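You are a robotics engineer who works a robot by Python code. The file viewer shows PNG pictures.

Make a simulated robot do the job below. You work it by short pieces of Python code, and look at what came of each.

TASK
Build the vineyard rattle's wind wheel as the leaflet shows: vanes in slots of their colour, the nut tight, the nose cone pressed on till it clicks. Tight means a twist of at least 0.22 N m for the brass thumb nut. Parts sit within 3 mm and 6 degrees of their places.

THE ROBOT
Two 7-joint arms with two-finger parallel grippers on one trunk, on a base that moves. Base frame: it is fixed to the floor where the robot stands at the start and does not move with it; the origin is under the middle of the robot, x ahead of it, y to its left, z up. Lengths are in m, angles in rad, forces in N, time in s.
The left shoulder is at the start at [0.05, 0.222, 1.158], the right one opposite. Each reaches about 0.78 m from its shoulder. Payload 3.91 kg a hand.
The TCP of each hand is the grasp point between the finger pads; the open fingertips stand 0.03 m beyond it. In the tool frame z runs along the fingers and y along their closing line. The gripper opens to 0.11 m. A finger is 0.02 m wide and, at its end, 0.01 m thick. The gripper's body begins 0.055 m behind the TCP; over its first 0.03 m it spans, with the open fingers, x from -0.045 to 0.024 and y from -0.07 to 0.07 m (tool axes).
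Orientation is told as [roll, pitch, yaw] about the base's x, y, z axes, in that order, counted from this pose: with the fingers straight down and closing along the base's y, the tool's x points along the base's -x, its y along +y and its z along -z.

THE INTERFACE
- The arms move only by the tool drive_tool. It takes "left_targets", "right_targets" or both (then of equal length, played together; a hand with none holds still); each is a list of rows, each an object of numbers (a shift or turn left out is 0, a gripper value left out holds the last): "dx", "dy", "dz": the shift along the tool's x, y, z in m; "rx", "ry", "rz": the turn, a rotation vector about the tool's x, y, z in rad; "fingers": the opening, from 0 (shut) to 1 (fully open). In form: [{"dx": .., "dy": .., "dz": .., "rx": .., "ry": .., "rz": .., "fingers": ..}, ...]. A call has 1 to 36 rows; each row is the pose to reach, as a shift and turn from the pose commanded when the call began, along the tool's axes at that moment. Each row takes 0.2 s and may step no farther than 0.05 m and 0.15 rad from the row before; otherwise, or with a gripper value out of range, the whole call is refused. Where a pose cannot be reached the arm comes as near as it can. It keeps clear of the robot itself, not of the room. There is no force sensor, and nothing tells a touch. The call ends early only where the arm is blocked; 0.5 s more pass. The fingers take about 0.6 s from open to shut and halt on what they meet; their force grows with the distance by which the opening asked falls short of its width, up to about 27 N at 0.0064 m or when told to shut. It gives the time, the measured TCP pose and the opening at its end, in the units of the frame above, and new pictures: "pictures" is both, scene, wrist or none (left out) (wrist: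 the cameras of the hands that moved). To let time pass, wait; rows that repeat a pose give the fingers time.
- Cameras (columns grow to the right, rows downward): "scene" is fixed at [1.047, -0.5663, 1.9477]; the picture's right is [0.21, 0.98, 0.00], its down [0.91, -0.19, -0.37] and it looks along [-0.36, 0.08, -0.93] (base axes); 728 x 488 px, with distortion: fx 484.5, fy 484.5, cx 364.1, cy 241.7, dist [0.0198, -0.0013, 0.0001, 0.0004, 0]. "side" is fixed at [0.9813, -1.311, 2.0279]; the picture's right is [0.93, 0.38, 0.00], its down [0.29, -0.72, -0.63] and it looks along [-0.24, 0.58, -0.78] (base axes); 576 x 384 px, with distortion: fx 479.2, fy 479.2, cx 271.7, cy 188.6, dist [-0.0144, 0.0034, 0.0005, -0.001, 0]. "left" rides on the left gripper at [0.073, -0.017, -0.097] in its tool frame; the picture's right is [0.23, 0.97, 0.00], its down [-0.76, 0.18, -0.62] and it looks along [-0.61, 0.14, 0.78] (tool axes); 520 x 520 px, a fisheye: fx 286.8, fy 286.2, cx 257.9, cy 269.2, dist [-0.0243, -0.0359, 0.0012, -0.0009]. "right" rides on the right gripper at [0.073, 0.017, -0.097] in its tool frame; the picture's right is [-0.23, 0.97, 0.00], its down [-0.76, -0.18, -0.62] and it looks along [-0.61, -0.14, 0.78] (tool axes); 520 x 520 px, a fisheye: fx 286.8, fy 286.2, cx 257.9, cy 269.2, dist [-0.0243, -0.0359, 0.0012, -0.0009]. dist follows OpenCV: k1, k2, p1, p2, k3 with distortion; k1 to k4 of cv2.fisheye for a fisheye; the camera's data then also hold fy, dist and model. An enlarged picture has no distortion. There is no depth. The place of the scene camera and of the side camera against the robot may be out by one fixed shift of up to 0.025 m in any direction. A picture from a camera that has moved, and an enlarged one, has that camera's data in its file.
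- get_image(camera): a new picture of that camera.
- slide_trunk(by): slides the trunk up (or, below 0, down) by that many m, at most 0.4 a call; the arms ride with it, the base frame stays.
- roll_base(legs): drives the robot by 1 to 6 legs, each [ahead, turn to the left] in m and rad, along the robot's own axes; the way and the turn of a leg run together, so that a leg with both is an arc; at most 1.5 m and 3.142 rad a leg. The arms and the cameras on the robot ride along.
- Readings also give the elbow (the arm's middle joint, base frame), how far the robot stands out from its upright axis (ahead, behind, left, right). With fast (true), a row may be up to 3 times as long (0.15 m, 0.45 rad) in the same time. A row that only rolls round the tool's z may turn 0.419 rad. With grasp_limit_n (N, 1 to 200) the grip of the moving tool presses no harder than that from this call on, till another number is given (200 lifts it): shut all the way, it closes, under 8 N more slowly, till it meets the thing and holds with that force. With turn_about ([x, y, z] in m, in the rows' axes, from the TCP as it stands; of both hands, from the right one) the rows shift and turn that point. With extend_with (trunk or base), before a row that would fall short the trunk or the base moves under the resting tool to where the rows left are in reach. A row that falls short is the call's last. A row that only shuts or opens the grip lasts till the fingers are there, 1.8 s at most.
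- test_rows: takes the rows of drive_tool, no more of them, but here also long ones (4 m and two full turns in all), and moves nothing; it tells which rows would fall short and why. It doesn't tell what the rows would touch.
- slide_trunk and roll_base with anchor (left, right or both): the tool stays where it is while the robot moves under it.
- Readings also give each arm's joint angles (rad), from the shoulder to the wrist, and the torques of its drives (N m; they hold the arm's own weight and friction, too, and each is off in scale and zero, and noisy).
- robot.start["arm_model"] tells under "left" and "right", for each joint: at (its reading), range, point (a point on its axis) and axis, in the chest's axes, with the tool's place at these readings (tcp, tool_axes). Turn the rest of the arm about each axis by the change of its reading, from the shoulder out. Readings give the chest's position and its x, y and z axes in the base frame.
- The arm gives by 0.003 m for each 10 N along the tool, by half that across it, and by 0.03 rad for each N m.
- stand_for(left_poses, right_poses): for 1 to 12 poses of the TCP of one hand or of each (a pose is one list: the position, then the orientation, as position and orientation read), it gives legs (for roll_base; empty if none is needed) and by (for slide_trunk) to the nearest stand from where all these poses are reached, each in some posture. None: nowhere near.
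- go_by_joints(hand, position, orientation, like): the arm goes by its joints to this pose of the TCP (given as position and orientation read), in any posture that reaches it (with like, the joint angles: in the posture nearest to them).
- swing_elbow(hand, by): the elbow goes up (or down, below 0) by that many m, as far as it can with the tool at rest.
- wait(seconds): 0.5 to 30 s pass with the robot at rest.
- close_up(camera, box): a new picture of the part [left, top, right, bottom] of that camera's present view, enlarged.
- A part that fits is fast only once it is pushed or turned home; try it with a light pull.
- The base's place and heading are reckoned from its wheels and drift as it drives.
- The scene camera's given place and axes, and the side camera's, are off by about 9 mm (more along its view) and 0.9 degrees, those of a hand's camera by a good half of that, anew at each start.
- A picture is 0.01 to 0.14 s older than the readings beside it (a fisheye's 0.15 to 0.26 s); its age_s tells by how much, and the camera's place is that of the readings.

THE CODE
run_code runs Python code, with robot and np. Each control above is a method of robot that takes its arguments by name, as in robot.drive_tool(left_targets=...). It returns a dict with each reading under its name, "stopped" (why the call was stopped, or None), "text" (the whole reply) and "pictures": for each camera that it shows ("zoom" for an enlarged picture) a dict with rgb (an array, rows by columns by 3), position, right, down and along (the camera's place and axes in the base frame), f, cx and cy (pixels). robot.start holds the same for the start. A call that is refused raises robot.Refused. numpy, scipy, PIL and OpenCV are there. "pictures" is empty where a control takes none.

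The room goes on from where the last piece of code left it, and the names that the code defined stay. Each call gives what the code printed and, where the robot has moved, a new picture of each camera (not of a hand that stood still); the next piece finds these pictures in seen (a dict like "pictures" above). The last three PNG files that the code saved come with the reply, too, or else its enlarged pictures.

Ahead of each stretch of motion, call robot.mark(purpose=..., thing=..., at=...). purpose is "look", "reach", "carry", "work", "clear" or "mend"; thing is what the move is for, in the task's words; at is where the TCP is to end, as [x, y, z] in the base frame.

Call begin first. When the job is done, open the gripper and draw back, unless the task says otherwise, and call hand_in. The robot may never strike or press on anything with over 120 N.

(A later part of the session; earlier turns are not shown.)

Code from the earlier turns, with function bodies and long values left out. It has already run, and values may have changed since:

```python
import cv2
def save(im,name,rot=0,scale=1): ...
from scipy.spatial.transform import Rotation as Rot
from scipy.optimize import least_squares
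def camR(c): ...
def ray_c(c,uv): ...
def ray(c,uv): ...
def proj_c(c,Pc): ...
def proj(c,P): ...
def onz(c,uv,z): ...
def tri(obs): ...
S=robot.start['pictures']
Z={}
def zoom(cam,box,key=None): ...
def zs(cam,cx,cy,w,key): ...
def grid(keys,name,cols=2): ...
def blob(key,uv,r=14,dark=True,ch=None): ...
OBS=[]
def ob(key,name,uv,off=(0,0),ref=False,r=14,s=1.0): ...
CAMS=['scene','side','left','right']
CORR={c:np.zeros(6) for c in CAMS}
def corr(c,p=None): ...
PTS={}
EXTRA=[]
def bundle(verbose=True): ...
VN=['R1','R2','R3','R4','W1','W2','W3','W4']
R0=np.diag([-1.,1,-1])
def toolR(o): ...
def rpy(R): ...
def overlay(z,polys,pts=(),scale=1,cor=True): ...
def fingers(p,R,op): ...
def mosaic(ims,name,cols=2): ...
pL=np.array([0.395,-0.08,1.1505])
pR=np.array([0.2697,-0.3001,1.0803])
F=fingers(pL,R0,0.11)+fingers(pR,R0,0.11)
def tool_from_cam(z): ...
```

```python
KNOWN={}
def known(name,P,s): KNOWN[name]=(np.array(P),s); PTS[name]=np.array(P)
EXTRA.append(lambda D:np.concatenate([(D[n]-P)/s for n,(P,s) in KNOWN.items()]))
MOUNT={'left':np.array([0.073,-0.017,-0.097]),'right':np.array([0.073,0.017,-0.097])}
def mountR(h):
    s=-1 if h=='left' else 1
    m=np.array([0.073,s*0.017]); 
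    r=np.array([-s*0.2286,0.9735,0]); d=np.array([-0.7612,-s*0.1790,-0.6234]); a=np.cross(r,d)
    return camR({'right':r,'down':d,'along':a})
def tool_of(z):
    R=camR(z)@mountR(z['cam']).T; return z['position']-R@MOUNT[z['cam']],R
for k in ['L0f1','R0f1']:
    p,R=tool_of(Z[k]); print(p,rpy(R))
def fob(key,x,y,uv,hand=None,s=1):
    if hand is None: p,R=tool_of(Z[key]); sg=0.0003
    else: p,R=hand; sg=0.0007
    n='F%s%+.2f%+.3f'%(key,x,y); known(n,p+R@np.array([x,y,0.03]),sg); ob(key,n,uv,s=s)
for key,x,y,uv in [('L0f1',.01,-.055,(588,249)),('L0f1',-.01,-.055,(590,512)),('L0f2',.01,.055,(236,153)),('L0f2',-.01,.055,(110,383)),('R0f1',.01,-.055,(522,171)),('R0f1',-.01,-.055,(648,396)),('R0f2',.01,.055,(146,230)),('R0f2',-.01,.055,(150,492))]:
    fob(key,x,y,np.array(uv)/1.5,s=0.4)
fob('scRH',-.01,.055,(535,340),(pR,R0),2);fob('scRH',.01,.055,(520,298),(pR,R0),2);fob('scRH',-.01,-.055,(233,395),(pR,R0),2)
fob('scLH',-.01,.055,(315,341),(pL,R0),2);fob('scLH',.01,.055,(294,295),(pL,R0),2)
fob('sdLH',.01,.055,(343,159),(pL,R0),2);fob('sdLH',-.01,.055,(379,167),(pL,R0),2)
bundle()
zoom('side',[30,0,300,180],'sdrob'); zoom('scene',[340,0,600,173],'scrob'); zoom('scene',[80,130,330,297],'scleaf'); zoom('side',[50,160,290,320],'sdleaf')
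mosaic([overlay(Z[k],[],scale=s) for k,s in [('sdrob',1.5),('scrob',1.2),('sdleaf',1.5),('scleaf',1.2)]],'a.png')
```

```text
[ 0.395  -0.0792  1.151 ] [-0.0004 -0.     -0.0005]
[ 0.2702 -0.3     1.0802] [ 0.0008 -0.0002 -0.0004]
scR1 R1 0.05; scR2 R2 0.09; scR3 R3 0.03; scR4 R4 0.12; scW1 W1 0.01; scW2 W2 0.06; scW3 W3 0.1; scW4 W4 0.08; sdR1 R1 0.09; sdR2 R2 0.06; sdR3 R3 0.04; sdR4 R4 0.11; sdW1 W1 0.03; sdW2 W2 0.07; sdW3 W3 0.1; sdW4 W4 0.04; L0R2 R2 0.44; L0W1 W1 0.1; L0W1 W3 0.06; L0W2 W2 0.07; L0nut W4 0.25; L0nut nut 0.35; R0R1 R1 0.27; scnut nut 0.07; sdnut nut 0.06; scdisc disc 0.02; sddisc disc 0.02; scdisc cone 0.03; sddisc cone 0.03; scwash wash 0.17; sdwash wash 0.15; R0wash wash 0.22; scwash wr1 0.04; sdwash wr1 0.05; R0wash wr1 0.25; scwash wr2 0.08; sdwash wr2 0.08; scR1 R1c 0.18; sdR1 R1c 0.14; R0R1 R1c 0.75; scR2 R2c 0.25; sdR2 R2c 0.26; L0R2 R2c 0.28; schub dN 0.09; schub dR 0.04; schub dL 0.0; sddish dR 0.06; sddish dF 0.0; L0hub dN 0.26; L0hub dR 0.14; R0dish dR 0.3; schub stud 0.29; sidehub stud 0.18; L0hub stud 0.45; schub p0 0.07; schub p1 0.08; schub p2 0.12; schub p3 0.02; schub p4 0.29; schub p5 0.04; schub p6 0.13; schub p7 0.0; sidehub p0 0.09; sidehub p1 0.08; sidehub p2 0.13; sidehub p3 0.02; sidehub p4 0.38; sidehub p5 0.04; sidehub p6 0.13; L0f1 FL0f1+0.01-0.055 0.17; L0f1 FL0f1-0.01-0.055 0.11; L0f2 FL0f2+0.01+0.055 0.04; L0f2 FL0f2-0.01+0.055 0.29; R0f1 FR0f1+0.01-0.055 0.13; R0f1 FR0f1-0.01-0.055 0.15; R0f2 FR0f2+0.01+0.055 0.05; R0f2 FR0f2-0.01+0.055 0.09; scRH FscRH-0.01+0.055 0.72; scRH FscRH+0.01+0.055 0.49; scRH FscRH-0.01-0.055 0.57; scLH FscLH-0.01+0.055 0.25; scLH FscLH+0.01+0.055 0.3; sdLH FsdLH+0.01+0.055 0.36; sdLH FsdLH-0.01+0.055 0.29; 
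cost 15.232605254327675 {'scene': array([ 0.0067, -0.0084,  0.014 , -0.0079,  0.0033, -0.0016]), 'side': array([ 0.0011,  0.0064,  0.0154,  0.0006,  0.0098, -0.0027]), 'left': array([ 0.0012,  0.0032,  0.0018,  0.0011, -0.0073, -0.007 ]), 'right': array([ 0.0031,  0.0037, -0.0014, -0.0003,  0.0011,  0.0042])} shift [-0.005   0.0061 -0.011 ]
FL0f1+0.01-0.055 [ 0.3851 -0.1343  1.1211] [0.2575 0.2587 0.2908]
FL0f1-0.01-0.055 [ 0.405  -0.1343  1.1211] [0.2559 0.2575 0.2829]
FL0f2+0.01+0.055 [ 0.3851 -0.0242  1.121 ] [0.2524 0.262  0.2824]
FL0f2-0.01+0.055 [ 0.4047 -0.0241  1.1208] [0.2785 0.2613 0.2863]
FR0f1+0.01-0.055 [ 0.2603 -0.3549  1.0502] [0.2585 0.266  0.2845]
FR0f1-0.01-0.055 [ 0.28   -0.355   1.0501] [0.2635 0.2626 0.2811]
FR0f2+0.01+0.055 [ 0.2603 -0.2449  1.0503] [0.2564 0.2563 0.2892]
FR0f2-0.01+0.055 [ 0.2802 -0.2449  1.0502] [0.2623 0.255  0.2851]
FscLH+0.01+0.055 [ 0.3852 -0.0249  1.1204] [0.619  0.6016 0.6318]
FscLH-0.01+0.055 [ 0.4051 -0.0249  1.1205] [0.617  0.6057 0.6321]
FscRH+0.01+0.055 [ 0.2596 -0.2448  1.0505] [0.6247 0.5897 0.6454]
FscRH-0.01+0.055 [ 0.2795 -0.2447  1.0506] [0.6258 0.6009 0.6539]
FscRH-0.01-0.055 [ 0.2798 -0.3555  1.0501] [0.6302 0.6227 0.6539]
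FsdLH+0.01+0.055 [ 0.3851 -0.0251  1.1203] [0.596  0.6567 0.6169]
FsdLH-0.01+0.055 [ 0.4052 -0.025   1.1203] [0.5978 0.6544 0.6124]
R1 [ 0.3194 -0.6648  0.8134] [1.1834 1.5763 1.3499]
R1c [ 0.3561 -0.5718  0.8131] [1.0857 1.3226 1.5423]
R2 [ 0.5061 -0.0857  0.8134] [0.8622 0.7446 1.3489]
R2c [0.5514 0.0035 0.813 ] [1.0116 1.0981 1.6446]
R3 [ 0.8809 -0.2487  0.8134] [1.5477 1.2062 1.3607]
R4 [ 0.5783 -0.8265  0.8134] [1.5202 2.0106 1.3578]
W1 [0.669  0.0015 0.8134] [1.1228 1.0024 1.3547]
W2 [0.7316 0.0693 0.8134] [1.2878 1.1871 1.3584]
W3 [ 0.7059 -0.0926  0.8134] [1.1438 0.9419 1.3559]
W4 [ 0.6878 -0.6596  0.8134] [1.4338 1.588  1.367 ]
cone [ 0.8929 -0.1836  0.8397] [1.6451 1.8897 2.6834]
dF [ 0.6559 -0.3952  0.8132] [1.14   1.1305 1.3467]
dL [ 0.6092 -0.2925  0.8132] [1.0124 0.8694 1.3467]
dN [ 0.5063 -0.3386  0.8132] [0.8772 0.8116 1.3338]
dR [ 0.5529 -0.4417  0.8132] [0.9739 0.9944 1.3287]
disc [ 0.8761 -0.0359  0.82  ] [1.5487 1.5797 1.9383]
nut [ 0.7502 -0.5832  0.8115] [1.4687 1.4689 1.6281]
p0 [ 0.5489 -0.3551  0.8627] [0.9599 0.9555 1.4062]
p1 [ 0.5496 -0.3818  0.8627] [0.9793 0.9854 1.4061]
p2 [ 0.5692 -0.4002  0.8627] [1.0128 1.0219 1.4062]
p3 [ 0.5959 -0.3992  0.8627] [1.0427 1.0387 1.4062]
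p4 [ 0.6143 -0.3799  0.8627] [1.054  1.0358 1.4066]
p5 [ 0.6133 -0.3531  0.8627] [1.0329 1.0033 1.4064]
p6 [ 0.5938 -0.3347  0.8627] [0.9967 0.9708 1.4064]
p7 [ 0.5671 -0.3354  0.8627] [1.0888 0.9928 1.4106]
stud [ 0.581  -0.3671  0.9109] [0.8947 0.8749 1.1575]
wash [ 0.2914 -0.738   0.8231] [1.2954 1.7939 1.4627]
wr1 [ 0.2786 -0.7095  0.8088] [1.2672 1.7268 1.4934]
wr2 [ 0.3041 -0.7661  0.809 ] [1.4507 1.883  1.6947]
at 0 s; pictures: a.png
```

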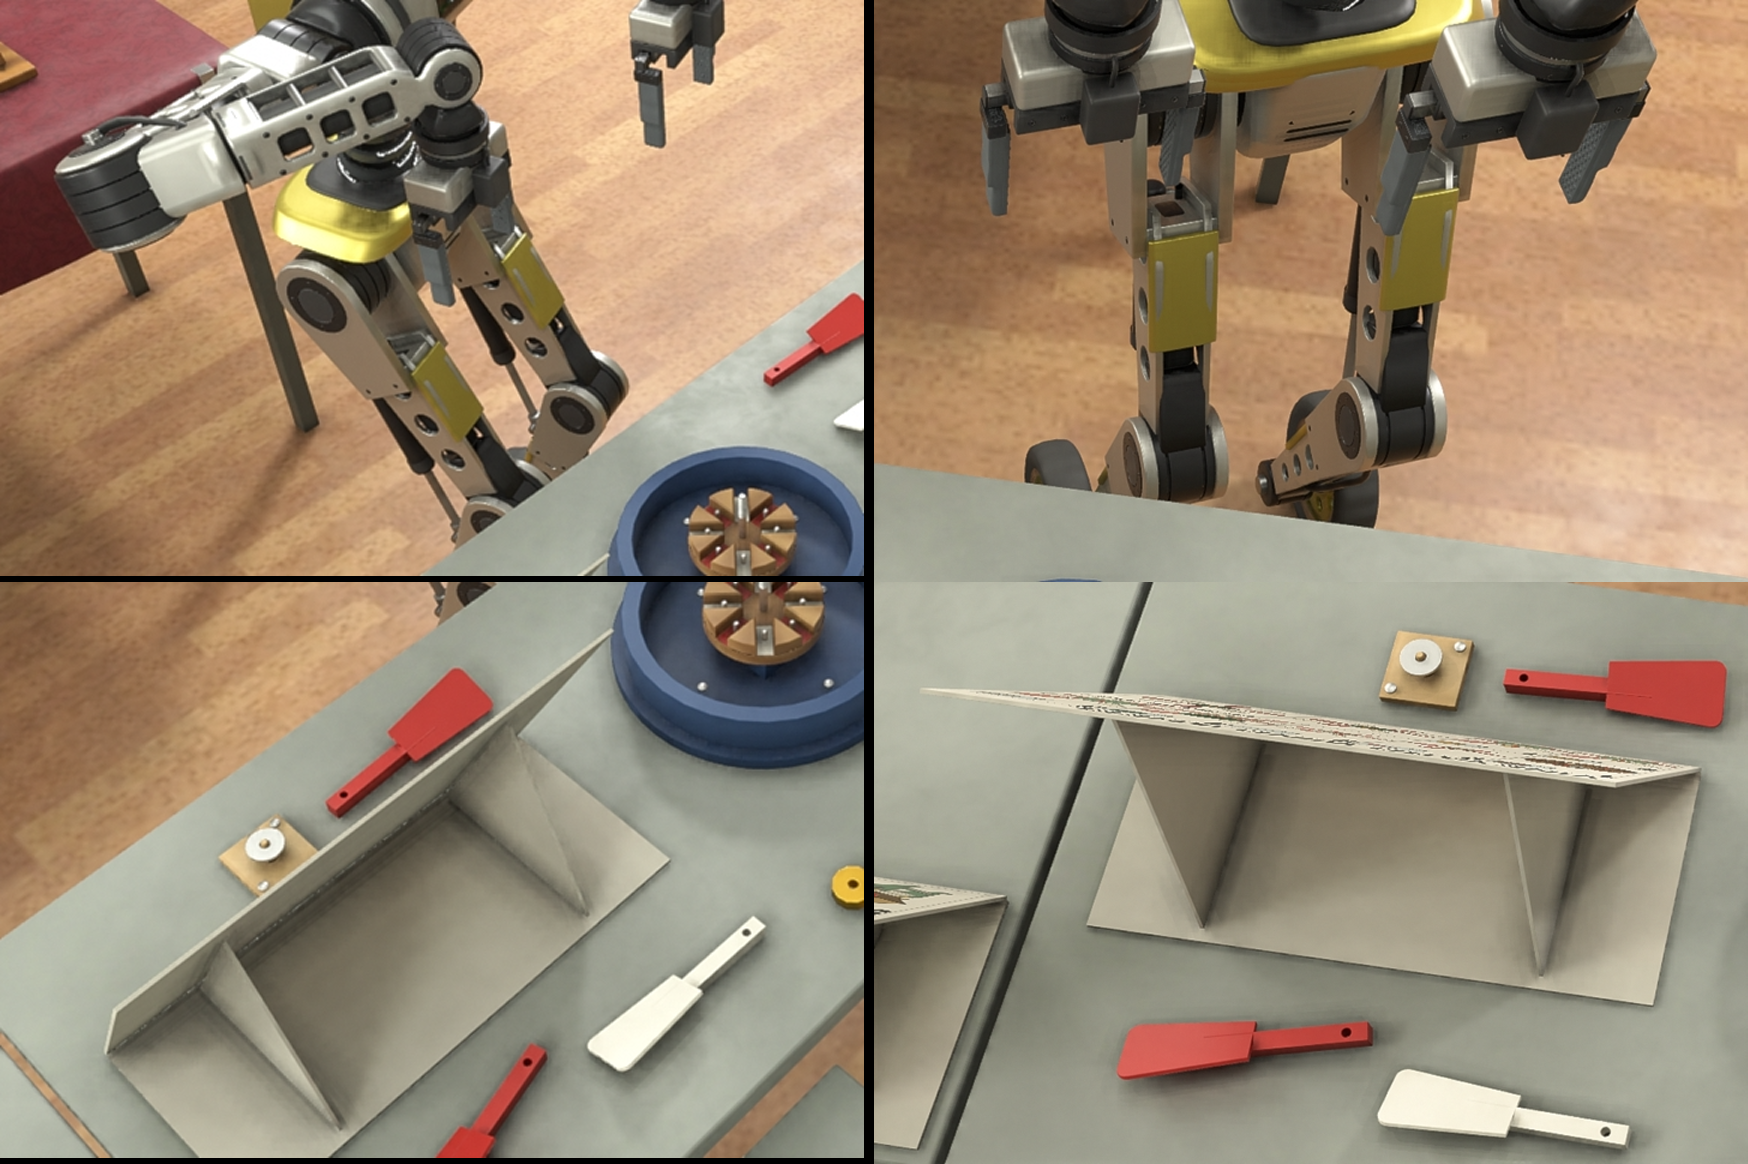

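```python
def T2(*obs):
    return tri([(corr(Z[k]),(np.array(uv,float)-off+0.5)/s-0.5) for k,uv,off,s in obs])
W,H=874,582
def both(a,b): return T2(('sdleaf',a,(0,H),1.5),('scleaf',b,(W,H),1.2))
LF={}
LF['topL']=both((612,631),(1617,786)); LF['topR']=both((117,1010),(921,690)); LF['backL']=both((669,860),(1652,1004)); LF['strut']=both((585,914),(1540,976))
for k,v in LF.items(): print(k,v)
zt=LF['backL'][0][2]
def Zon(k,uv,off,s,z): return onz(corr(Z[k]),(np.array(uv,float)-off+0.5)/s-0.5,z)[0]
print('botL',Zon('scleaf',(1699,768),(W,H),1.2,0.801),'botR',Zon('sdleaf',(106,1052),(0,H),1.5,0.801),'backR',Zon('scleaf',(1088,925),(W,H),1.2,0.801))
sc0=corr(S['scene'])
E=onz(sc0,[(606,173),(165,116),(611,376),(101,299),(288,337)],0.80); print(E)
d=E[0]-E[1]; ang=np.arctan2(-d[0],d[1]); print(np.degrees(ang))
N=np.array([np.cos(ang),np.sin(ang),0]);T=np.array([-np.sin(ang),np.cos(ang),0])
def nt(P): P=np.array(P); return np.array([P@N,P@T,P[...,2]]).T
print(nt(E))
for k,v in LF.items(): print(k,nt(v[0]))
print(nt(Zon('scleaf',(1699,768),(W,H),1.2,0.801)),nt(Zon('sdleaf',(106,1052),(0,H),1.5,0.801)))
for n in PTS:
    if n[0]!='F': print(n,nt(PTS[n]))
def rob(a,b): return T2(('sdrob',a,(0,0),1.5),('scrob',b,(W,0),1.2))
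print('knee L',rob((572,413),(1348,425)),'knee R',rob((485,520),(1133,458)),'thigh',rob((440,345),(1216,232)),'pelvis corner',rob((360,262),(1215,93)))
```

```text
topL (array([ 0.5597, -0.598 ,  1.0608]), [0.0003, 0.0003])
topR (array([ 0.4139, -0.9904,  1.064 ]), [0.0003, 0.0003])
backL (array([ 0.5977, -0.6133,  0.8014]), [0.0002, 0.0002])
strut (array([ 0.5588, -0.6883,  0.8035]), [0.0015, 0.0015])
botL [ 0.417  -0.5472  0.801 ] botR [ 0.271 -0.936  0.801] backR [ 0.4515 -1.0046  0.801 ]
[[ 0.546   0.2092  0.8   ]
 [ 0.1213 -0.924   0.8   ]
 [ 1.0392  0.0182  0.8   ]
 [ 0.6167 -1.1066  0.8   ]
 [ 0.8005 -0.6843  0.8   ]]
-20.545692787905466
[[ 0.4378  0.3875  0.8   ]
 [ 0.4378 -0.8227  0.8   ]
 [ 0.9667  0.3817  0.8   ]
 [ 0.9658 -0.8198  0.8   ]
 [ 0.9897 -0.3598  0.8   ]]
topL [ 0.734  -0.3636  1.0608]
topR [ 0.7352 -0.7821  1.064 ]
backL [ 0.775  -0.3645  0.8014]
strut [ 0.7648 -0.4484  0.8035]
[ 0.5825 -0.366   0.801 ] [ 0.5823 -0.7813  0.801 ]
R1 [ 0.5324 -0.5104  0.8134]
R1c [ 0.5341 -0.4104  0.8131]
R2 [0.504  0.0974 0.8134]
R2c [0.5151 0.1968 0.813 ]
R3 [0.9121 0.0763 0.8134]
R4 [ 0.8316 -0.571   0.8134]
W1 [0.6259 0.2362 0.8134]
W2 [0.6607 0.3216 0.8134]
W3 [0.6935 0.161  0.8134]
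W4 [ 0.8755 -0.3762  0.8134]
cone [0.9005 0.1414 0.8397]
dF [ 0.7529 -0.1399  0.8132]
dL [ 0.6731 -0.0601  0.8132]
dN [ 0.5929 -0.1394  0.8132]
dR [ 0.6727 -0.2195  0.8132]
disc [0.833  0.2738 0.82  ]
nut [ 0.9072 -0.2828  0.8115]
p0 [ 0.6386 -0.1399  0.8627]
p1 [ 0.6486 -0.1646  0.8627]
p2 [ 0.6734 -0.175   0.8627]
p3 [ 0.6981 -0.1647  0.8627]
p4 [ 0.7086 -0.1402  0.8627]
p5 [ 0.6982 -0.1154  0.8627]
p6 [ 0.6735 -0.105   0.8627]
p7 [ 0.6487 -0.115   0.8627]
stud [ 0.6729 -0.1398  0.9109]
wash [ 0.5318 -0.5888  0.8231]
wr1 [ 0.5098 -0.5666  0.8088]
wr2 [ 0.5536 -0.6107  0.809 ]
knee L (array([0.1294, 0.0704, 0.4644]), [0.0006, 0.0006]) knee R (array([ 0.1185, -0.1635,  0.4659]), [0.0042, 0.0042]) thigh (array([ 0.0432, -0.0883,  0.6973]), [0.0021, 0.0021]) pelvis corner (array([-0.0564, -0.0747,  0.7799]), [0.0073, 0.0073])
at 0 s; pictures: none, as the robot has not moved
```

```python
AM=robot.start['arm_model']
def rotm(a,t):
    K=np.array([[0,-a[2],a[1]],[a[2],0,-a[0]],[-a[1],a[0],0]]); return np.eye(3)+np.sin(t)*K+(1-np.cos(t))*K@K
_M={h:dict(at=np.array(AM[h]['at']),pt=np.array(AM[h]['point']),ax=np.array(AM[h]['axis'])/np.linalg.norm(AM[h]['axis'],axis=1)[:,None],tcp=np.array(AM[h]['tcp']),Rt=np.array(AM[h]['tool_axes']).T,rg=np.array(AM[h]['range'])) for h in AM}
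def fk(h,q):
    m=_M[h]; R=np.eye(3); t=np.zeros(3); P=[];A=[]
    for i in range(7):
        p=R@m['pt'][i]+t; a=R@m['ax'][i]; P.append(p);A.append(a)
        Q=rotm(a,q[i]-m['at'][i]); R=Q@R; t=Q@(t-p)+p
    return R@m['tcp']+t,R@m['Rt'],np.array(P),np.array(A)
for h in AM:
    p,R,P,A=fk(h,_M[h]['at']); print(h,np.linalg.norm(P[3]-P[1]),np.linalg.norm(P[5]-P[3]),robot.start[h+'_elbow'],P[3]+[0,0,1.158])
ch=np.array([0,0,1.158])
p,R,P,A=fk('right',_M['right']['at'])
zoom('side',[40,0,220,120],'sdarm')
u=(P[5]-P[3])/np.linalg.norm(P[5]-P[3])
def circ(c,a,r,n=24):
    a=a/np.linalg.norm(a); e1=np.cross(a,[0.3,0.5,0.81]); e1/=np.linalg.norm(e1); e2=np.cross(a,e1)
    return [c+r*(np.cos(t)*e1+np.sin(t)*e2) for t in np.linspace(0,2*np.pi,n+1)]
polys=[P[1:]+ch]+[circ(P[5]+ch-u*s,u,0.04) for s in (0,0.06,0.12,0.2)]
save(overlay(Z['sdarm'],polys,P+ch,scale=2.5),'a.png')
zoom('scene',[410,0,530,80],'scpel')
pl=[[(x,-0.12,z),(x,0.12,z)] for x in (0.0,) for z in (0.75,0.8,0.85)]
save(overlay(Z['scpel'],pl,[(0,0,0.8),(0,0,0.85)],scale=1.5),'b.png')
zoom('side',[100,35,220,115],'sdpel')
save(overlay(Z['sdpel'],pl,[(0,0,0.8),(0,0,0.85)],scale=2),'c.png')
```

```text
left 0.29831687850337935 0.2887156732842885 [0.3151, 0.19, 1.2859] [0.3184 0.1926 1.2848]
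right 0.2983182528776943 0.2886641300889322 [0.0793, -0.5133, 1.2264] [ 0.0783 -0.5114  1.2255]
at 0 s; pictures: a.png, b.png, c.png
```

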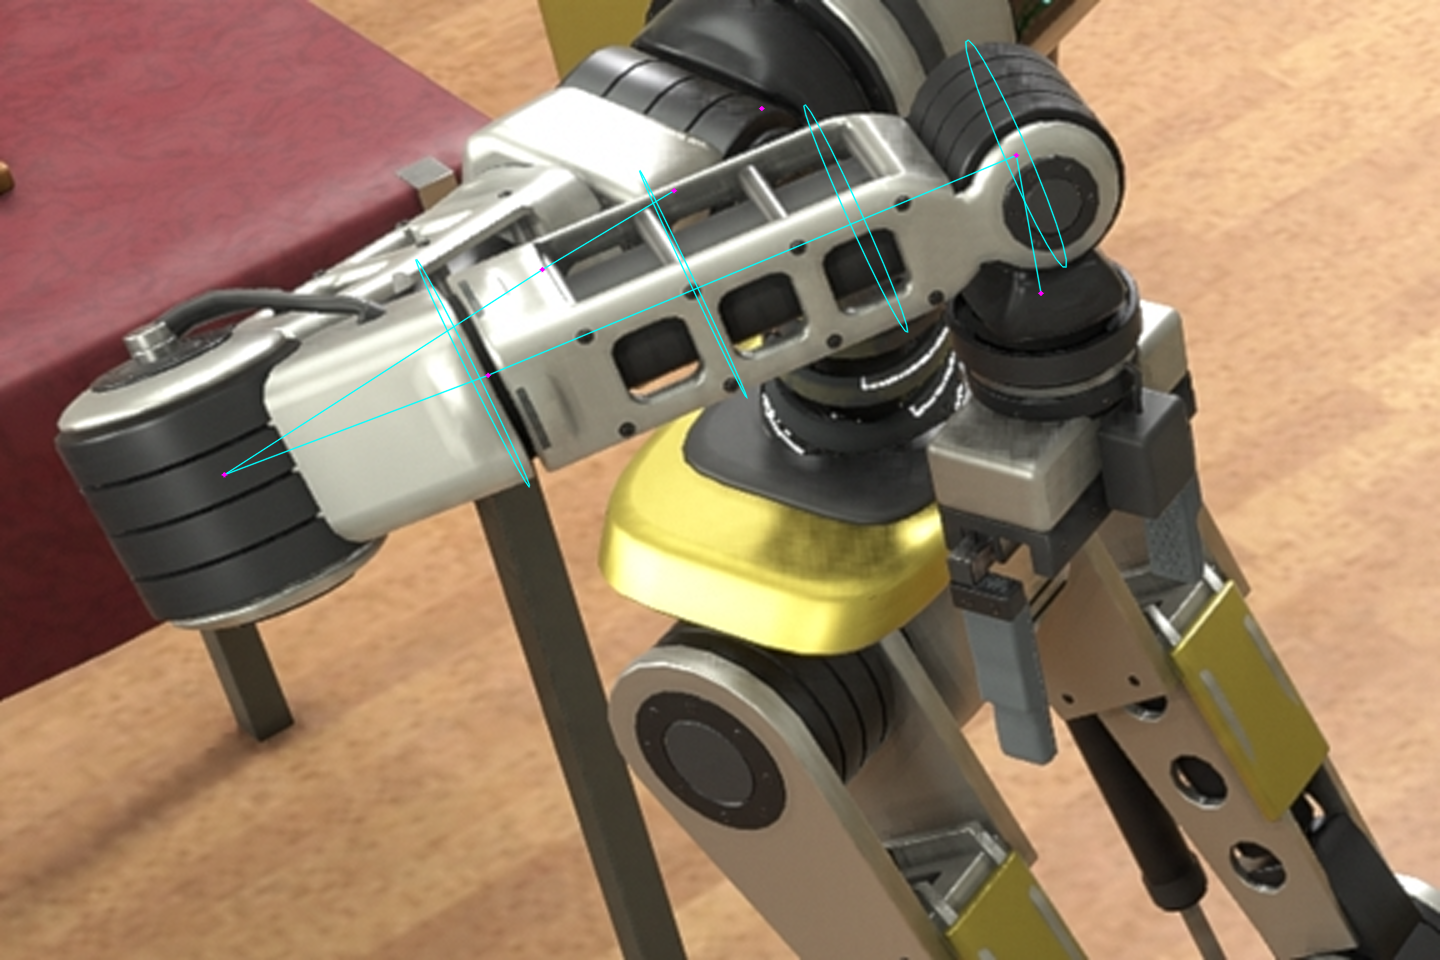

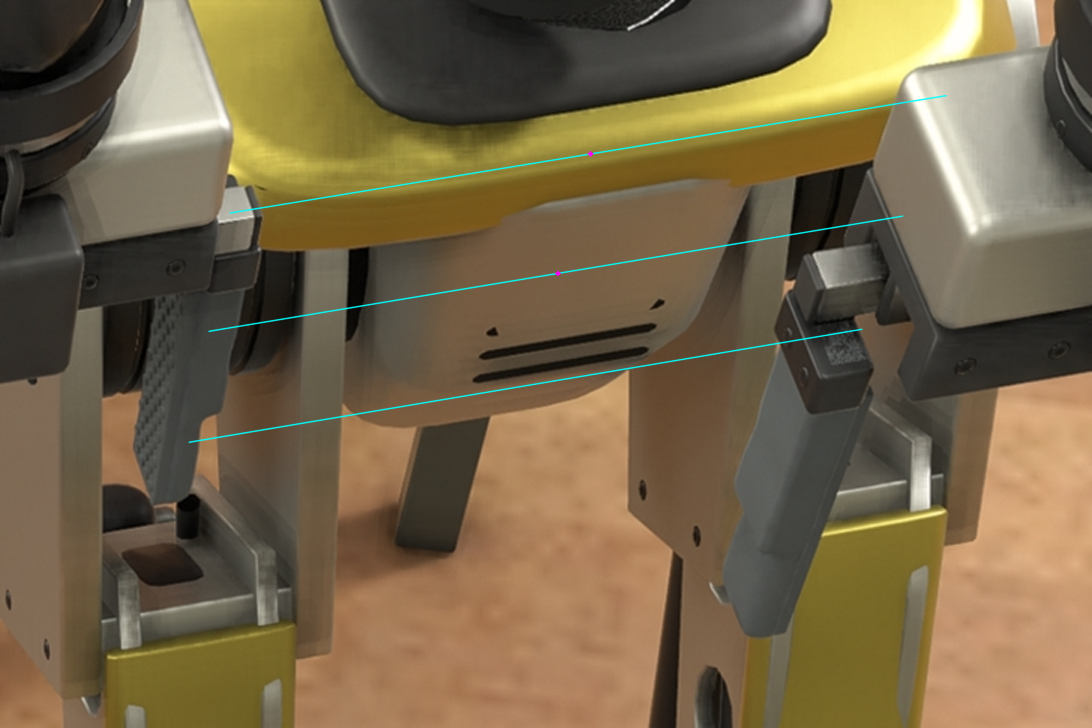

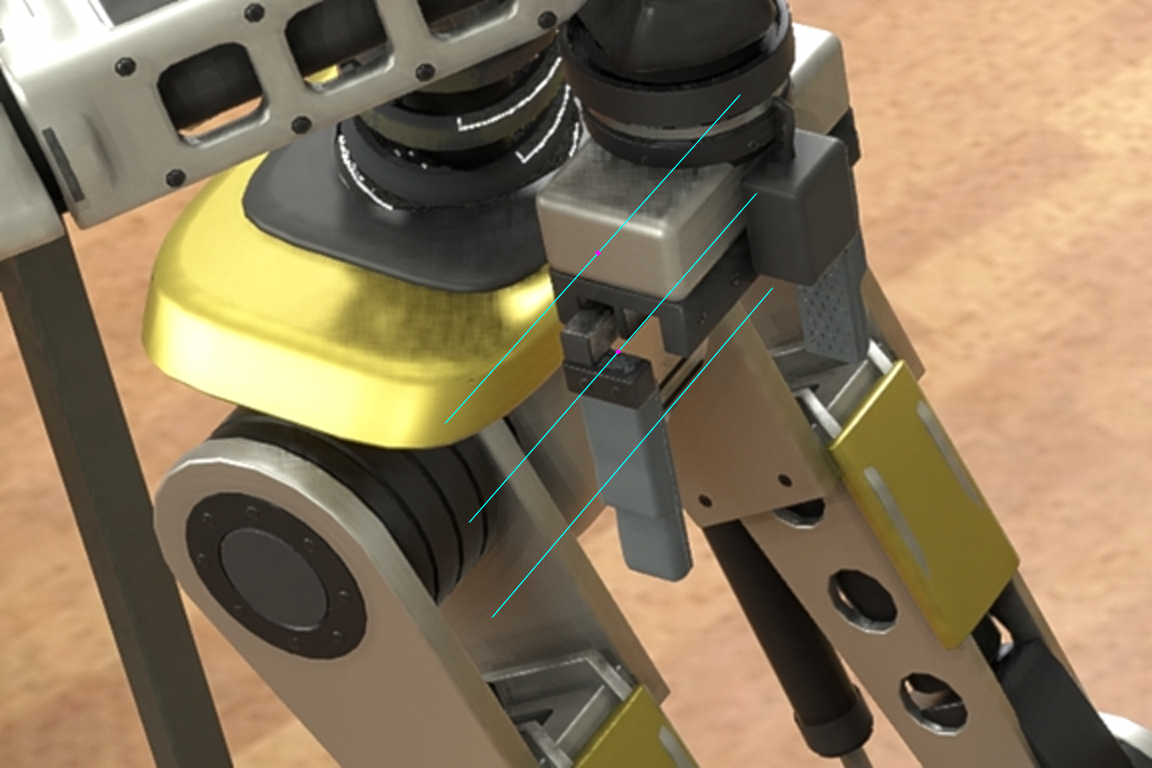

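```python
def Rz(a): return rotm(np.array([0,0,1.]),a)
def ik(h,p,R,q0,elb=None,w=0.0,it=60):
    m=_M[h]; q=np.array(q0,float)
    for _ in range(it):
        pp,RR,P,A=fk(h,q)
        e=np.r_[p-pp,Rot.from_matrix(R@RR.T).as_rotvec()*0.3]
        J=np.r_[np.cross(A,pp-P).T,A.T*0.3]
        Ji=J.T@np.linalg.inv(J@J.T+1e-5*np.eye(6))
        dq=Ji@e
        if elb is not None:
            Je=np.cross(A,P[3]-P).T; Je[:,3:]=0
            dq+=(np.eye(7)-Ji@J)@(Je.T@elb)*w
        n=np.abs(dq).max(); q=q+dq*min(1,0.3/max(n,1e-9)); q[:6]=np.clip(q[:6],m['rg'][:6,0],m['rg'][:6,1])
        if n<1e-4: break
    pp,RR,P,A=fk(h,q); return q,np.linalg.norm(p-pp),P
LEAF=np.array([[0.582+a*0.153,t,0.80+a*0.263] for a in np.linspace(0,1,28) for t in np.linspace(-0.783,-0.364,43)])
def segd(a,b,X):
    d=b-a; s=np.clip((X-a)@d/(d@d),0,1); return np.linalg.norm(X-a-s[:,None]*d,axis=1).min()
TG=[('right','R4',(0.850,-0.613,0.833),-67),('right','p4',(0.753,-0.14,0.88),0),('right','R1',(0.533,-0.465,0.833),-271),('right','p0',(0.593,-0.14,0.88),-180),('right','p2',(0.673,-0.22,0.88),-90),('right','W4',(0.875,-0.42,0.833),-90),('right','p3',(0.73,-0.197,0.88),-45),('right','nut',(0.907,-0.283,0.833),-180),('right','wash',(0.532,-0.589,0.848),-180),
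('left','R2',(0.509,0.142,0.833),84),('left','p6',(0.673,-0.06,0.88),90),('left','R3',(0.91,0.031,0.833),268),('left','p2',(0.673,-0.22,0.88),270),('left','p0',(0.593,-0.14,0.88),180),('left','W1',(0.625,0.19,0.833),268),('left','p1',(0.616,-0.197,0.88),225),('left','W2',(0.615,0.323,0.833),178),('left','p7',(0.616,-0.083,0.88),135),('left','W3',(0.738,0.16,0.833),-2),('left','p5',(0.73,-0.083,0.88),45),('left','disc',(0.833,0.274,0.84),180),('left','cone',(0.9,0.141,0.835),180)]
def evalstand(n0,t0,hd,zc):
    for h,nm,P,yaw in TG:
        c=np.array([n0,t0,zc]); Q=Rz(np.radians(hd))
        p=Q.T@(np.array(P)-c); R=Q.T@Rz(np.radians(yaw))@R0
        q0=_M[h]['at'].copy(); q,e,PP=ik(h,p,Q.T@R0,q0,np.array([0,0,1.]),1.0,100)
        q[6]+=np.radians(yaw)*(1 if h=='left' else -1)
        W_=PP@Q.T+c
        print(h,nm,'err %.3f'%e,np.round(q,2),'elbow',np.round(W_[3],2),'clear %.3f'%segd(W_[3],W_[5],LEAF))
evalstand(0.35,-0.22,0,1.24)
```

```text
right R4 err 0.141 [-1.15  2.57  0.09  1.16 -0.27  0.57 -2.2 ] elbow [ 0.64 -0.6   1.32] clear 0.136
right p4 err 0.280 [-1.15  2.57  0.84  1.75 -1.5   0.73 -1.4 ] elbow [ 0.64 -0.59  1.33] clear 0.146
right R1 err 0.051 [ 1.53  0.95 -2.57  2.39 -2.61  0.92  3.42] elbow [ 0.58 -0.68  1.22] clear 0.145
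right p0 err 0.262 [-1.15  2.57  0.9   2.2  -1.96  0.83  2.47] elbow [ 0.64 -0.59  1.33] clear 0.134
right p2 err 0.189 [-1.15  2.57  0.76  2.03 -1.76  0.71  0.41] elbow [ 0.64 -0.59  1.33] clear 0.096
right W4 err 0.191 [-1.15  2.57  0.41  1.31 -0.82  0.56 -1.04] elbow [ 0.64 -0.6   1.33] clear 0.152
right p3 err 0.221 [-1.15  2.57  0.78  1.85 -1.57  0.7  -0.61] elbow [ 0.64 -0.59  1.33] clear 0.116
right nut err 0.291 [-1.15  2.57  0.6   1.28 -0.98  0.63  0.86] elbow [ 0.64 -0.59  1.33] clear 0.187
right wash err 0.054 [-1.15  1.31  0.43  2.29 -2.28  1.02  0.7 ] elbow [ 0.34 -0.73  1.2 ] clear 0.154
left R2 err 0.000 [ 0.81  1.64 -1.91  2.28 -2.44  0.79 -0.66] elbow [0.39 0.3  1.24] clear 0.535
left p6 err 0.101 [ 2.    0.2  -2.57  2.14 -1.81  0.41  0.23] elbow [0.67 0.05 1.35] clear 0.266
left R3 err 0.020 [ 1.51  0.26 -2.57  0.8  -0.71  0.84  1.76] elbow [0.69 0.07 1.21] clear 0.415
left p2 err 0.056 [ 2.05 -0.4  -2.57  1.83 -0.89  0.28  3.01] elbow [ 0.65 -0.12  1.35] clear 0.143
left p0 err 0.084 [ 2.11 -0.4  -2.57  2.26 -2.6   0.23  3.16] elbow [ 0.64 -0.12  1.37] clear 0.246
left W1 err 0.021 [ 1.76  1.42 -2.57  1.94 -1.93  0.78  2.19] elbow [0.46 0.29 1.23] clear 0.557
left p1 err 0.041 [ 2.09 -0.4  -2.57  2.05 -1.62  0.21  3.03] elbow [ 0.64 -0.12  1.36] clear 0.193
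left W2 err 0.000 [ 1.36  1.58 -2.14  1.57 -1.56  0.79 -0.05] elbow [0.41 0.3  1.23] clear 0.692
left p7 err 0.117 [ 2.06 -0.08 -2.57  2.31 -2.39  0.33  1.84] elbow [ 0.67 -0.03  1.36] clear 0.268
left W3 err 0.051 [ 1.76  0.94 -2.57  1.64 -1.46  0.62 -2.6 ] elbow [0.58 0.24 1.26] clear 0.508
left p5 err 0.087 [ 1.97  0.13 -2.57  1.89 -1.33  0.42 -1.02] elbow [0.68 0.03 1.34] clear 0.238
left disc err 0.018 [ 1.52  0.76 -2.57  0.83 -0.7   0.84 -0.27] elbow [0.62 0.2  1.21] clear 0.593
left cone err 0.016 [ 1.48  0.45 -2.57  0.73 -0.67  0.87 -0.03] elbow [0.67 0.12 1.2 ] clear 0.497
at 0 s; pictures: none, as the robot has not moved
```

```python
def ik(h,p,R,q0,up=0.0,stay=0.003):
    m=_M[h]; lo=m['rg'][:,0].copy()+0.03;hi=m['rg'][:,1].copy()-0.03; lo[6]=-20;hi[6]=20
    q0=np.clip(np.array(q0,float),lo+1e-4,hi-1e-4)
    def f(q):
        pp,RR,P,A=fk(h,q)
        return np.r_[pp-p,Rot.from_matrix(RR@R.T).as_rotvec()*0.3,(q-q0)[:6]*stay*0.3,up*(0.3-P[3][2])]
    s=least_squares(f,q0,bounds=(lo,hi),max_nfev=60)
    pp,RR,P,A=fk(h,s.x); return s.x,np.linalg.norm(p-pp),P
def evalstand(n0,t0,hd,zc,up=0.0,only=None):
    for h,nm,P,yaw in TG:
        if only and nm not in only: continue
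        c=np.array([n0,t0,zc]); Q=Rz(np.radians(hd))
        p=Q.T@(np.array(P)-c)
        q,e,PP=ik(h,p,R0,_M[h]['at'],up)
        q[6]+=np.radians(yaw-hd)*(1 if h=='left' else -1)
        W_=PP@Q.T+c
        print(h,nm,'err %.3f'%e,np.round(q,2),'elbow',np.round(W_[3],2),'clear %.3f'%segd(W_[3],W_[5],LEAF))
evalstand(0.35,-0.22,0,1.24)
print(); evalstand(0.35,-0.22,0,1.24,0.03,['R4','W4','nut'])
```

```text
right R4 err 0.000 [ 0.66  0.64 -0.53  1.04 -2.34  1.5  -1.93] elbow [ 0.56 -0.61  1.06] clear 0.005
right p4 err 0.214 [-1.12  2.54  0.83  2.17 -1.54  0.69 -1.72] elbow [ 0.63 -0.6   1.34] clear 0.123
right R1 err 0.000 [-0.39  0.97 -0.49  2.38 -2.63  1.47  2.49] elbow [ 0.35 -0.68  1.07] clear 0.155
right p0 err 0.204 [-1.12  2.54  0.82  2.45 -1.73  0.71  1.77] elbow [ 0.63 -0.6   1.34] clear 0.167
right p2 err 0.149 [-1.12  2.54  0.73  2.29 -1.68  0.71  0.  ] elbow [ 0.63 -0.6   1.34] clear 0.123
right W4 err 0.128 [-1.12  2.54  0.43  1.74 -1.24  0.55 -0.8 ] elbow [ 0.63 -0.6   1.33] clear 0.073
right p3 err 0.171 [-1.12  2.54  0.77  2.19 -1.58  0.7  -0.91] elbow [ 0.63 -0.6   1.34] clear 0.113
right nut err 0.202 [-1.12  2.54  0.62  1.83 -1.35  0.6   0.98] elbow [ 0.63 -0.6   1.33] clear 0.094
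right wash err 0.000 [-1.01  1.07  0.3   2.27 -2.31  1.21  0.51] elbow [ 0.29 -0.71  1.15] clear 0.163
left R2 err 0.000 [ 1.24  1.66 -2.31  2.28 -2.43  0.82 -0.7 ] elbow [0.39 0.3  1.23] clear 0.535
left p6 err 0.000 [ 1.43  0.76 -2.06  2.09 -1.98  1.13 -0.12] elbow [0.63 0.19 1.2 ] clear 0.309
left R3 err 0.000 [ 1.28  0.43 -1.86  0.8  -1.48  1.09  1.92] elbow [0.66 0.11 1.15] clear 0.430
left p2 err 0.000 [ 1.43  0.19 -2.01  1.82 -1.84  1.16  3.28] elbow [0.69 0.04 1.19] clear 0.155
left p0 err 0.000 [ 1.41  0.44 -2.13  2.23 -2.1   1.19  1.94] elbow [0.67 0.11 1.19] clear 0.257
left W1 err 0.000 [ 1.34  1.47 -2.15  1.94 -1.95  0.85  2.15] elbow [0.44 0.3  1.22] clear 0.559
left p1 err 0.000 [ 1.42  0.24 -2.07  2.04 -1.97  1.18  2.7 ] elbow [0.69 0.06 1.19] clear 0.198
left W2 err 0.000 [ 1.37  1.58 -2.15  1.57 -1.56  0.79 -0.05] elbow [0.41 0.3  1.23] clear 0.692
left p7 err 0.000 [ 1.41  0.69 -2.12  2.25 -2.11  1.17  0.93] elbow [0.64 0.18 1.19] clear 0.300
left W3 err 0.000 [ 1.35  1.14 -2.04  1.63 -1.73  0.92 -2.61] elbow [0.54 0.26 1.2 ] clear 0.524
left p5 err 0.000 [ 1.44  0.63 -2.    1.87 -1.84  1.12 -1.03] elbow [0.65 0.16 1.2 ] clear 0.281
left disc err 0.000 [ 1.24  0.91 -1.84  0.82 -1.34  1.04 -0.12] elbow [0.59 0.23 1.17] clear 0.612
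left cone err 0.000 [ 1.26  0.6  -1.83  0.73 -1.42  1.09  0.13] elbow [0.64 0.15 1.16] clear 0.513

right R4 err 0.000 [ 1.56  0.67 -2.54  1.04 -0.94  0.77 -1.87] elbow [ 0.64 -0.62  1.22] clear 0.050
right W4 err 0.128 [-1.12  2.54  0.43  1.74 -1.24  0.55 -0.8 ] elbow [ 0.63 -0.6   1.33] clear 0.073
right nut err 0.202 [-1.12  2.54  0.62  1.83 -1.35  0.6   0.98] elbow [ 0.63 -0.6   1.33] clear 0.094
at 0 s; pictures: none, as the robot has not moved
```

```python
QG={'left':np.array([1.35,0.8,-2.05,1.8,-1.8,1.0,-1.7]),'right':np.array([1.35,0.8,-2.05,1.8,-1.8,1.0,-1.7])}
def evalstand(n0,t0,hd,zc,up=0.0,only=None,tg=None):
    for h,nm,P,yaw in (tg or TG):
        if only and nm not in only: continue
        c=np.array([n0,t0,zc]); Q=Rz(np.radians(hd))
        p=Q.T@(np.array(P)-c)
        q,e,PP=ik(h,p,R0,QG[h],up)
        q[6]+=np.radians(yaw-hd)*(1 if h=='left' else -1)
        W_=PP@Q.T+c
        print(h,nm,'err %.3f'%e,np.round(q,2),'elbow',np.round(W_[3],2),'clear %.3f'%segd(W_[3],W_[5],LEAF))
for n0,t0,hd in [(0.36,-0.22,0),(0.36,-0.28,0),(0.36,-0.34,0),(0.36,-0.40,0),(0.36,-0.46,0),(0.38,-0.3,0),(0.36,-0.3,10),(0.35,-0.3,20)]:
    print(n0,t0,hd); evalstand(n0,t0,hd,1.24,0.03,['R4','W4']);evalstand(n0,t0,hd,1.158,0.0,['disc','cone','R3'])
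```

```text
0.36 -0.22 0
right R4 err 0.000 [ 1.58  0.7  -2.54  1.11 -1.    0.75 -1.83] elbow [ 0.64 -0.63  1.23] clear 0.052
right W4 err 0.000 [ 1.59  0.3  -2.54  1.15 -1.02  0.74 -0.98] elbow [ 0.7  -0.52  1.23] clear 0.080
left R3 err 0.000 [ 1.45  0.58 -1.85  1.11 -1.5   1.22  2.06] elbow [0.67 0.15 1.12] clear 0.434
left disc err 0.000 [ 1.46  1.08 -1.88  1.11 -1.43  1.19  0.01] elbow [0.56 0.26 1.14] clear 0.630
left cone err 0.000 [ 1.45  0.77 -1.85  1.05 -1.46  1.21  0.28] elbow [0.63 0.2  1.12] clear 0.528
0.36 -0.28 0
right R4 err 0.000 [ 1.61  0.62 -2.54  1.22 -1.09  0.72 -1.61] elbow [ 0.66 -0.67  1.23] clear 0.058
right W4 err 0.000 [ 1.58  0.16 -2.54  1.11 -0.99  0.75 -0.88] elbow [ 0.71 -0.54  1.23] clear 0.082
left R3 err 0.000 [ 1.45  0.68 -1.85  1.06 -1.48  1.21  1.92] elbow [0.65 0.11 1.12] clear 0.430
left disc err 0.000 [ 1.4   1.04 -1.83  0.82 -1.35  1.22 -0.24] elbow [0.57 0.19 1.12] clear 0.579
left cone err 0.000 [ 1.42  0.8  -1.83  0.9  -1.42  1.22  0.08] elbow [0.63 0.14 1.12] clear 0.506
0.36 -0.34 0
right R4 err 0.000 [ 1.62  0.51 -2.54  1.28 -1.14  0.71 -1.42] elbow [ 0.68 -0.7   1.24] clear 0.064
right W4 err 0.000 [ 1.55  0.   -2.54  1.01 -0.93  0.79 -0.83] elbow [ 0.71 -0.55  1.22] clear 0.080
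left R3 err 0.000 [ 1.43  0.74 -1.84  0.95 -1.44  1.22  1.74] elbow [0.64 0.07 1.12] clear 0.415
left disc err 0.003 [ 1.29  0.79 -1.69  0.14 -1.28  1.33 -0.68] elbow [0.62 0.08 1.09] clear 0.458
left cone err 0.000 [ 1.37  0.77 -1.77  0.62 -1.37  1.26 -0.17] elbow [0.63 0.08 1.11] clear 0.454
0.36 -0.4 0
right R4 err 0.000 [ 1.62  0.38 -2.54  1.3  -1.15  0.7  -1.28] elbow [ 0.69 -0.72  1.24] clear 0.069
right W4 err 0.000 [ 1.5  -0.15 -2.54  0.84 -0.87  0.86 -0.81] elbow [ 0.7  -0.57  1.2 ] clear 0.072
left R3 err 0.000 [ 1.4   0.75 -1.8   0.76 -1.4   1.24  1.53] elbow [0.64 0.01 1.11] clear 0.382
left disc err 0.033 [ 1.3   0.86 -1.85  0.14 -1.11  1.26 -0.75] elbow [0.61 0.04 1.1 ] clear 0.418
left cone err 0.009 [ 1.32  0.63 -1.81  0.14 -1.21  1.3  -0.51] elbow [ 0.65 -0.02  1.09] clear 0.355
0.36 -0.46 0
right R4 err 0.000 [ 1.62  0.23 -2.54  1.27 -1.11  0.7  -1.17] elbow [ 0.7  -0.74  1.24] clear 0.072
right W4 err 0.001 [ 1.38 -0.33 -2.54  0.54 -0.82  0.99 -0.84] elbow [ 0.68 -0.57  1.17] clear 0.052
left R3 err 0.000 [ 1.33  0.65 -1.71  0.36 -1.37  1.3   1.23] elbow [ 0.65 -0.07  1.1 ] clear 0.305
left disc err 0.065 [ 1.28  0.92 -1.78  0.14 -1.16  1.21 -0.81] elbow [ 0.6  -0.01  1.1 ] clear 0.378
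left cone err 0.034 [ 1.33  0.7  -1.92  0.14 -1.1   1.25 -0.59] elbow [ 0.64 -0.06  1.09] clear 0.320
0.38 -0.3 0
right R4 err 0.000 [ 1.64  0.64 -2.54  1.36 -1.22  0.7  -1.45] elbow [ 0.68 -0.69  1.24] clear 0.065
right W4 err 0.000 [ 1.6   0.14 -2.54  1.2  -1.06  0.72 -0.76] elbow [ 0.73 -0.55  1.23] clear 0.092
left R3 err 0.000 [ 1.46  0.77 -1.87  1.17 -1.49  1.19  1.93] elbow [0.65 0.12 1.13] clear 0.431
left disc err 0.000 [ 1.4   1.1  -1.84  0.85 -1.34  1.21 -0.28] elbow [0.58 0.18 1.13] clear 0.569
left cone err 0.000 [ 1.43  0.89 -1.85  0.98 -1.42  1.21  0.08] elbow [0.63 0.14 1.13] clear 0.506
0.36 -0.3 10
right R4 err 0.000 [ 1.66  0.89 -2.54  1.43 -1.32  0.7  -1.41] elbow [ 0.68 -0.7   1.24] clear 0.066
right W4 err 0.000 [ 1.63  0.37 -2.54  1.32 -1.16  0.69 -0.67] elbow [ 0.74 -0.56  1.24] clear 0.099
left R3 err 0.000 [ 1.4   0.34 -1.79  0.68 -1.46  1.27  1.7 ] elbow [0.63 0.06 1.1 ] clear 0.409
left disc err 0.003 [ 1.34  0.52 -1.71  0.14 -1.34  1.33 -0.57] elbow [0.6  0.1  1.09] clear 0.484
left cone err 0.000 [ 1.36  0.33 -1.71  0.26 -1.42  1.32 -0.25] elbow [0.63 0.05 1.09] clear 0.429
0.35 -0.3 20
right R4 err 0.000 [ 1.69  1.19 -2.54  1.52 -1.45  0.72 -1.37] elbow [ 0.68 -0.71  1.24] clear 0.066
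right W4 err 0.000 [ 1.66  0.64 -2.54  1.46 -1.33  0.68 -0.55] elbow [ 0.76 -0.57  1.24] clear 0.106
left R3 err 0.019 [ 1.34 -0.1  -1.6   0.14 -1.6   1.31  1.43] elbow [ 0.61 -0.02  1.09] clear 0.358
left disc err 0.033 [ 1.36  0.31 -1.6   0.14 -1.5   1.29 -0.53] elbow [0.56 0.09 1.1 ] clear 0.483
left cone err 0.033 [ 1.35  0.07 -1.45  0.14 -1.71  1.3  -0.28] elbow [0.59 0.03 1.09] clear 0.415
at 0 s; pictures: none, as the robot has not moved
```

```python
evalstand(0.36,-0.29,0,1.24)
n0,t0=0.36,-0.29
for h,nm,P,yaw in TG:
    out=[]
    for dz in (0,0.08):
        pose=[P[0]-n0,P[1]-t0,P[2]+dz,0,0,float((np.radians(yaw)+np.pi)%(2*np.pi)-np.pi)]
        r=robot.stand_for(**{h+'_poses':[pose]})
        out.append({k:v for k,v in r.items() if k not in('pictures','stopped','text')})
    print(h,nm,out)
print(r['text'])
r=robot.test_rows(right_targets=[{'dx':-0.2,'dz':0.05,'rz':1.0}]); print(r)
```

```text
right R4 err 0.000 [ 1.32  0.78 -1.93  1.23 -1.57  1.01 -1.49] elbow [ 0.63 -0.71  1.18] clear 0.032
right p4 err 0.000 [ 1.31 -0.31 -1.88  0.99 -1.67  1.25 -1.78] elbow [ 0.68 -0.4   1.16] clear 0.089
right R1 err 0.000 [ 1.19  0.8  -2.3   2.38 -2.56  1.19  3.49] elbow [ 0.61 -0.72  1.15] clear 0.152
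right p0 err 0.000 [ 1.3  -0.31 -1.95  1.54 -1.83  1.28  1.94] elbow [ 0.67 -0.4   1.16] clear 0.109
right p2 err 0.000 [ 1.37 -0.02 -1.95  1.64 -1.81  1.22  0.17] elbow [ 0.7  -0.49  1.17] clear 0.077
right W4 err 0.000 [ 1.3   0.33 -1.9   1.09 -1.62  1.09 -0.76] elbow [ 0.69 -0.59  1.16] clear 0.048
right p3 err 0.000 [ 1.36 -0.09 -1.91  1.36 -1.72  1.22 -0.84] elbow [ 0.7  -0.47  1.17] clear 0.069
right nut err 0.001 [ 1.18 -0.33 -1.79  0.15 -1.54  1.19  0.51] elbow [ 0.66 -0.4   1.13] clear 0.033
right wash err 0.000 [ 1.19  1.46 -2.24  2.41 -2.51  0.99  1.27] elbow [ 0.45 -0.81  1.21] clear 0.163
left R2 err 0.000 [ 1.16  1.82 -2.19  2.13 -2.19  0.69 -1.09] elbow [0.35 0.22 1.25] clear 0.535
left p6 err 0.000 [ 1.45  1.01 -2.1   2.15 -2.01  1.1  -0.3 ] elbow [0.58 0.18 1.21] clear 0.309
left R3 err 0.000 [ 1.26  0.57 -1.83  0.81 -1.47  1.09  1.79] elbow [0.66 0.08 1.16] clear 0.420
left p2 err 0.000 [ 1.42  0.44 -2.04  2.01 -1.94  1.16  3.25] elbow [0.68 0.04 1.19] clear 0.155
left p0 err 0.000 [ 1.39  0.74 -2.17  2.36 -2.22  1.2   1.79] elbow [0.63 0.12 1.19] clear 0.257
left W1 err 0.000 [ 1.31  1.57 -2.09  1.78 -1.78  0.8   1.83] elbow [0.42 0.23 1.23] clear 0.559
left p1 err 0.000 [ 1.4   0.51 -2.1   2.22 -2.09  1.2   2.64] elbow [0.67 0.06 1.18] clear 0.198
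left W2 err 0.000 [ 1.28  1.55 -2.1   1.29 -1.29  0.78 -0.41] elbow [0.43 0.23 1.22] clear 0.675
left p7 err 0.000 [ 1.41  0.99 -2.16  2.33 -2.18  1.14  0.72] elbow [0.58 0.17 1.2 ] clear 0.300
left W3 err 0.000 [ 1.34  1.24 -2.03  1.51 -1.62  0.89 -2.87] elbow [0.52 0.21 1.21] clear 0.524
left p5 err 0.000 [ 1.46  0.85 -2.05  1.95 -1.87  1.09 -1.17] elbow [0.62 0.14 1.21] clear 0.281
left disc err 0.000 [ 1.13  0.81 -1.67  0.37 -1.28  1.14 -0.49] elbow [0.61 0.13 1.14] clear 0.520
left cone err 0.000 [ 1.21  0.64 -1.75  0.55 -1.38  1.12 -0.11] elbow [0.64 0.09 1.15] clear 0.473
right R4 [{'legs': [], 'by': 0.0}, {'legs': [], 'by': 0.0}]
right p4 [{'legs': [[0.0, -1.571], [-0.075, 0.0], [0.0, 1.571]], 'by': 0.0}, {'legs': [[0.075, 0.0]], 'by': 0.0}]
right R1 [{'legs': [[-0.075, 0.0]], 'by': 0.0}, {'legs': [[0.0, 0.785], [-0.1061, 0.0], [0.0, -0.785]], 'by': 0.0}]
right p0 [{'legs': [], 'by': 0.0}, {'legs': [], 'by': 0.0}]
right p2 [{'legs': [], 'by': 0.0}, {'legs': [], 'by': 0.0}]
right W4 [{'legs': [[0.075, 0.0]], 'by': 0.0}, {'legs': [[0.0, -1.571], [-0.075, 0.0], [0.0, 1.571]], 'by': 0.0}]
right p3 [{'legs': [], 'by': 0.0}, {'legs': [[0.075, 0.0]], 'by': 0.0}]
right nut [{'legs': [[0.0, 0.785], [0.1061, 0.0], [0.0, -0.785]], 'by': 0.0}, {'legs': [[0.0, 0.785], [0.1061, 0.0], [0.0, -0.785]], 'by': 0.0}]
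right wash [{'legs': [[-0.075, 0.0]], 'by': 0.0}, {'legs': [[0.0, -0.785], [-0.1061, 0.0], [0.0, 0.785]], 'by': 0.0}]
left R2 [{'legs': [], 'by': 0.0}, {'legs': [], 'by': 0.0}]
left p6 [{'legs': [], 'by': 0.0}, {'legs': [], 'by': 0.0}]
left R3 [{'legs': [[0.075, 0.0]], 'by': 0.0}, {'legs': [[0.075, 0.0]], 'by': 0.0}]
left p2 [{'legs': [], 'by': 0.0}, {'legs': [], 'by': 0.0}]
left p0 [{'legs': [[0.0, -1.571], [-0.075, 0.0], [0.0, 1.571]], 'by': 0.0}, {'legs': [[-0.075, 0.0]], 'by': 0.0}]
left W1 [{'legs': [], 'by': 0.0}, {'legs': [], 'by': 0.0}]
left p1 [{'legs': [], 'by': 0.0}, {'legs': [], 'by': 0.0}]
left W2 [{'legs': [], 'by': 0.0}, {'legs': [], 'by': 0.0}]
left p7 [{'legs': [], 'by': 0.0}, {'legs': [], 'by': -0.1}]
left W3 [{'legs': [], 'by': 0.0}, {'legs': [], 'by': 0.0}]
left p5 [{'legs': [], 'by': 0.0}, {'legs': [], 'by': 0.0}]
left disc [{'legs': [[0.0, 0.785], [0.1061, 0.0], [0.0, -0.785]], 'by': 0.0}, {'legs': [[0.0, 0.785], [0.1061, 0.0], [0.0, -0.785]], 'by': 0.0}]
left cone [{'legs': [[0.0, 0.785], [0.1061, 0.0], [0.0, -0.785]], 'by': 0.0}, {'legs': [[0.075, 0.0]], 'by': 0.0}]
legs: [[0.075, 0.0]]
by: 0.0
{'stopped': None, 'text': 'every row is in reach', 'every row is in reach': '', 'pictures': {}}
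at 0 s; pictures: scene, side
```

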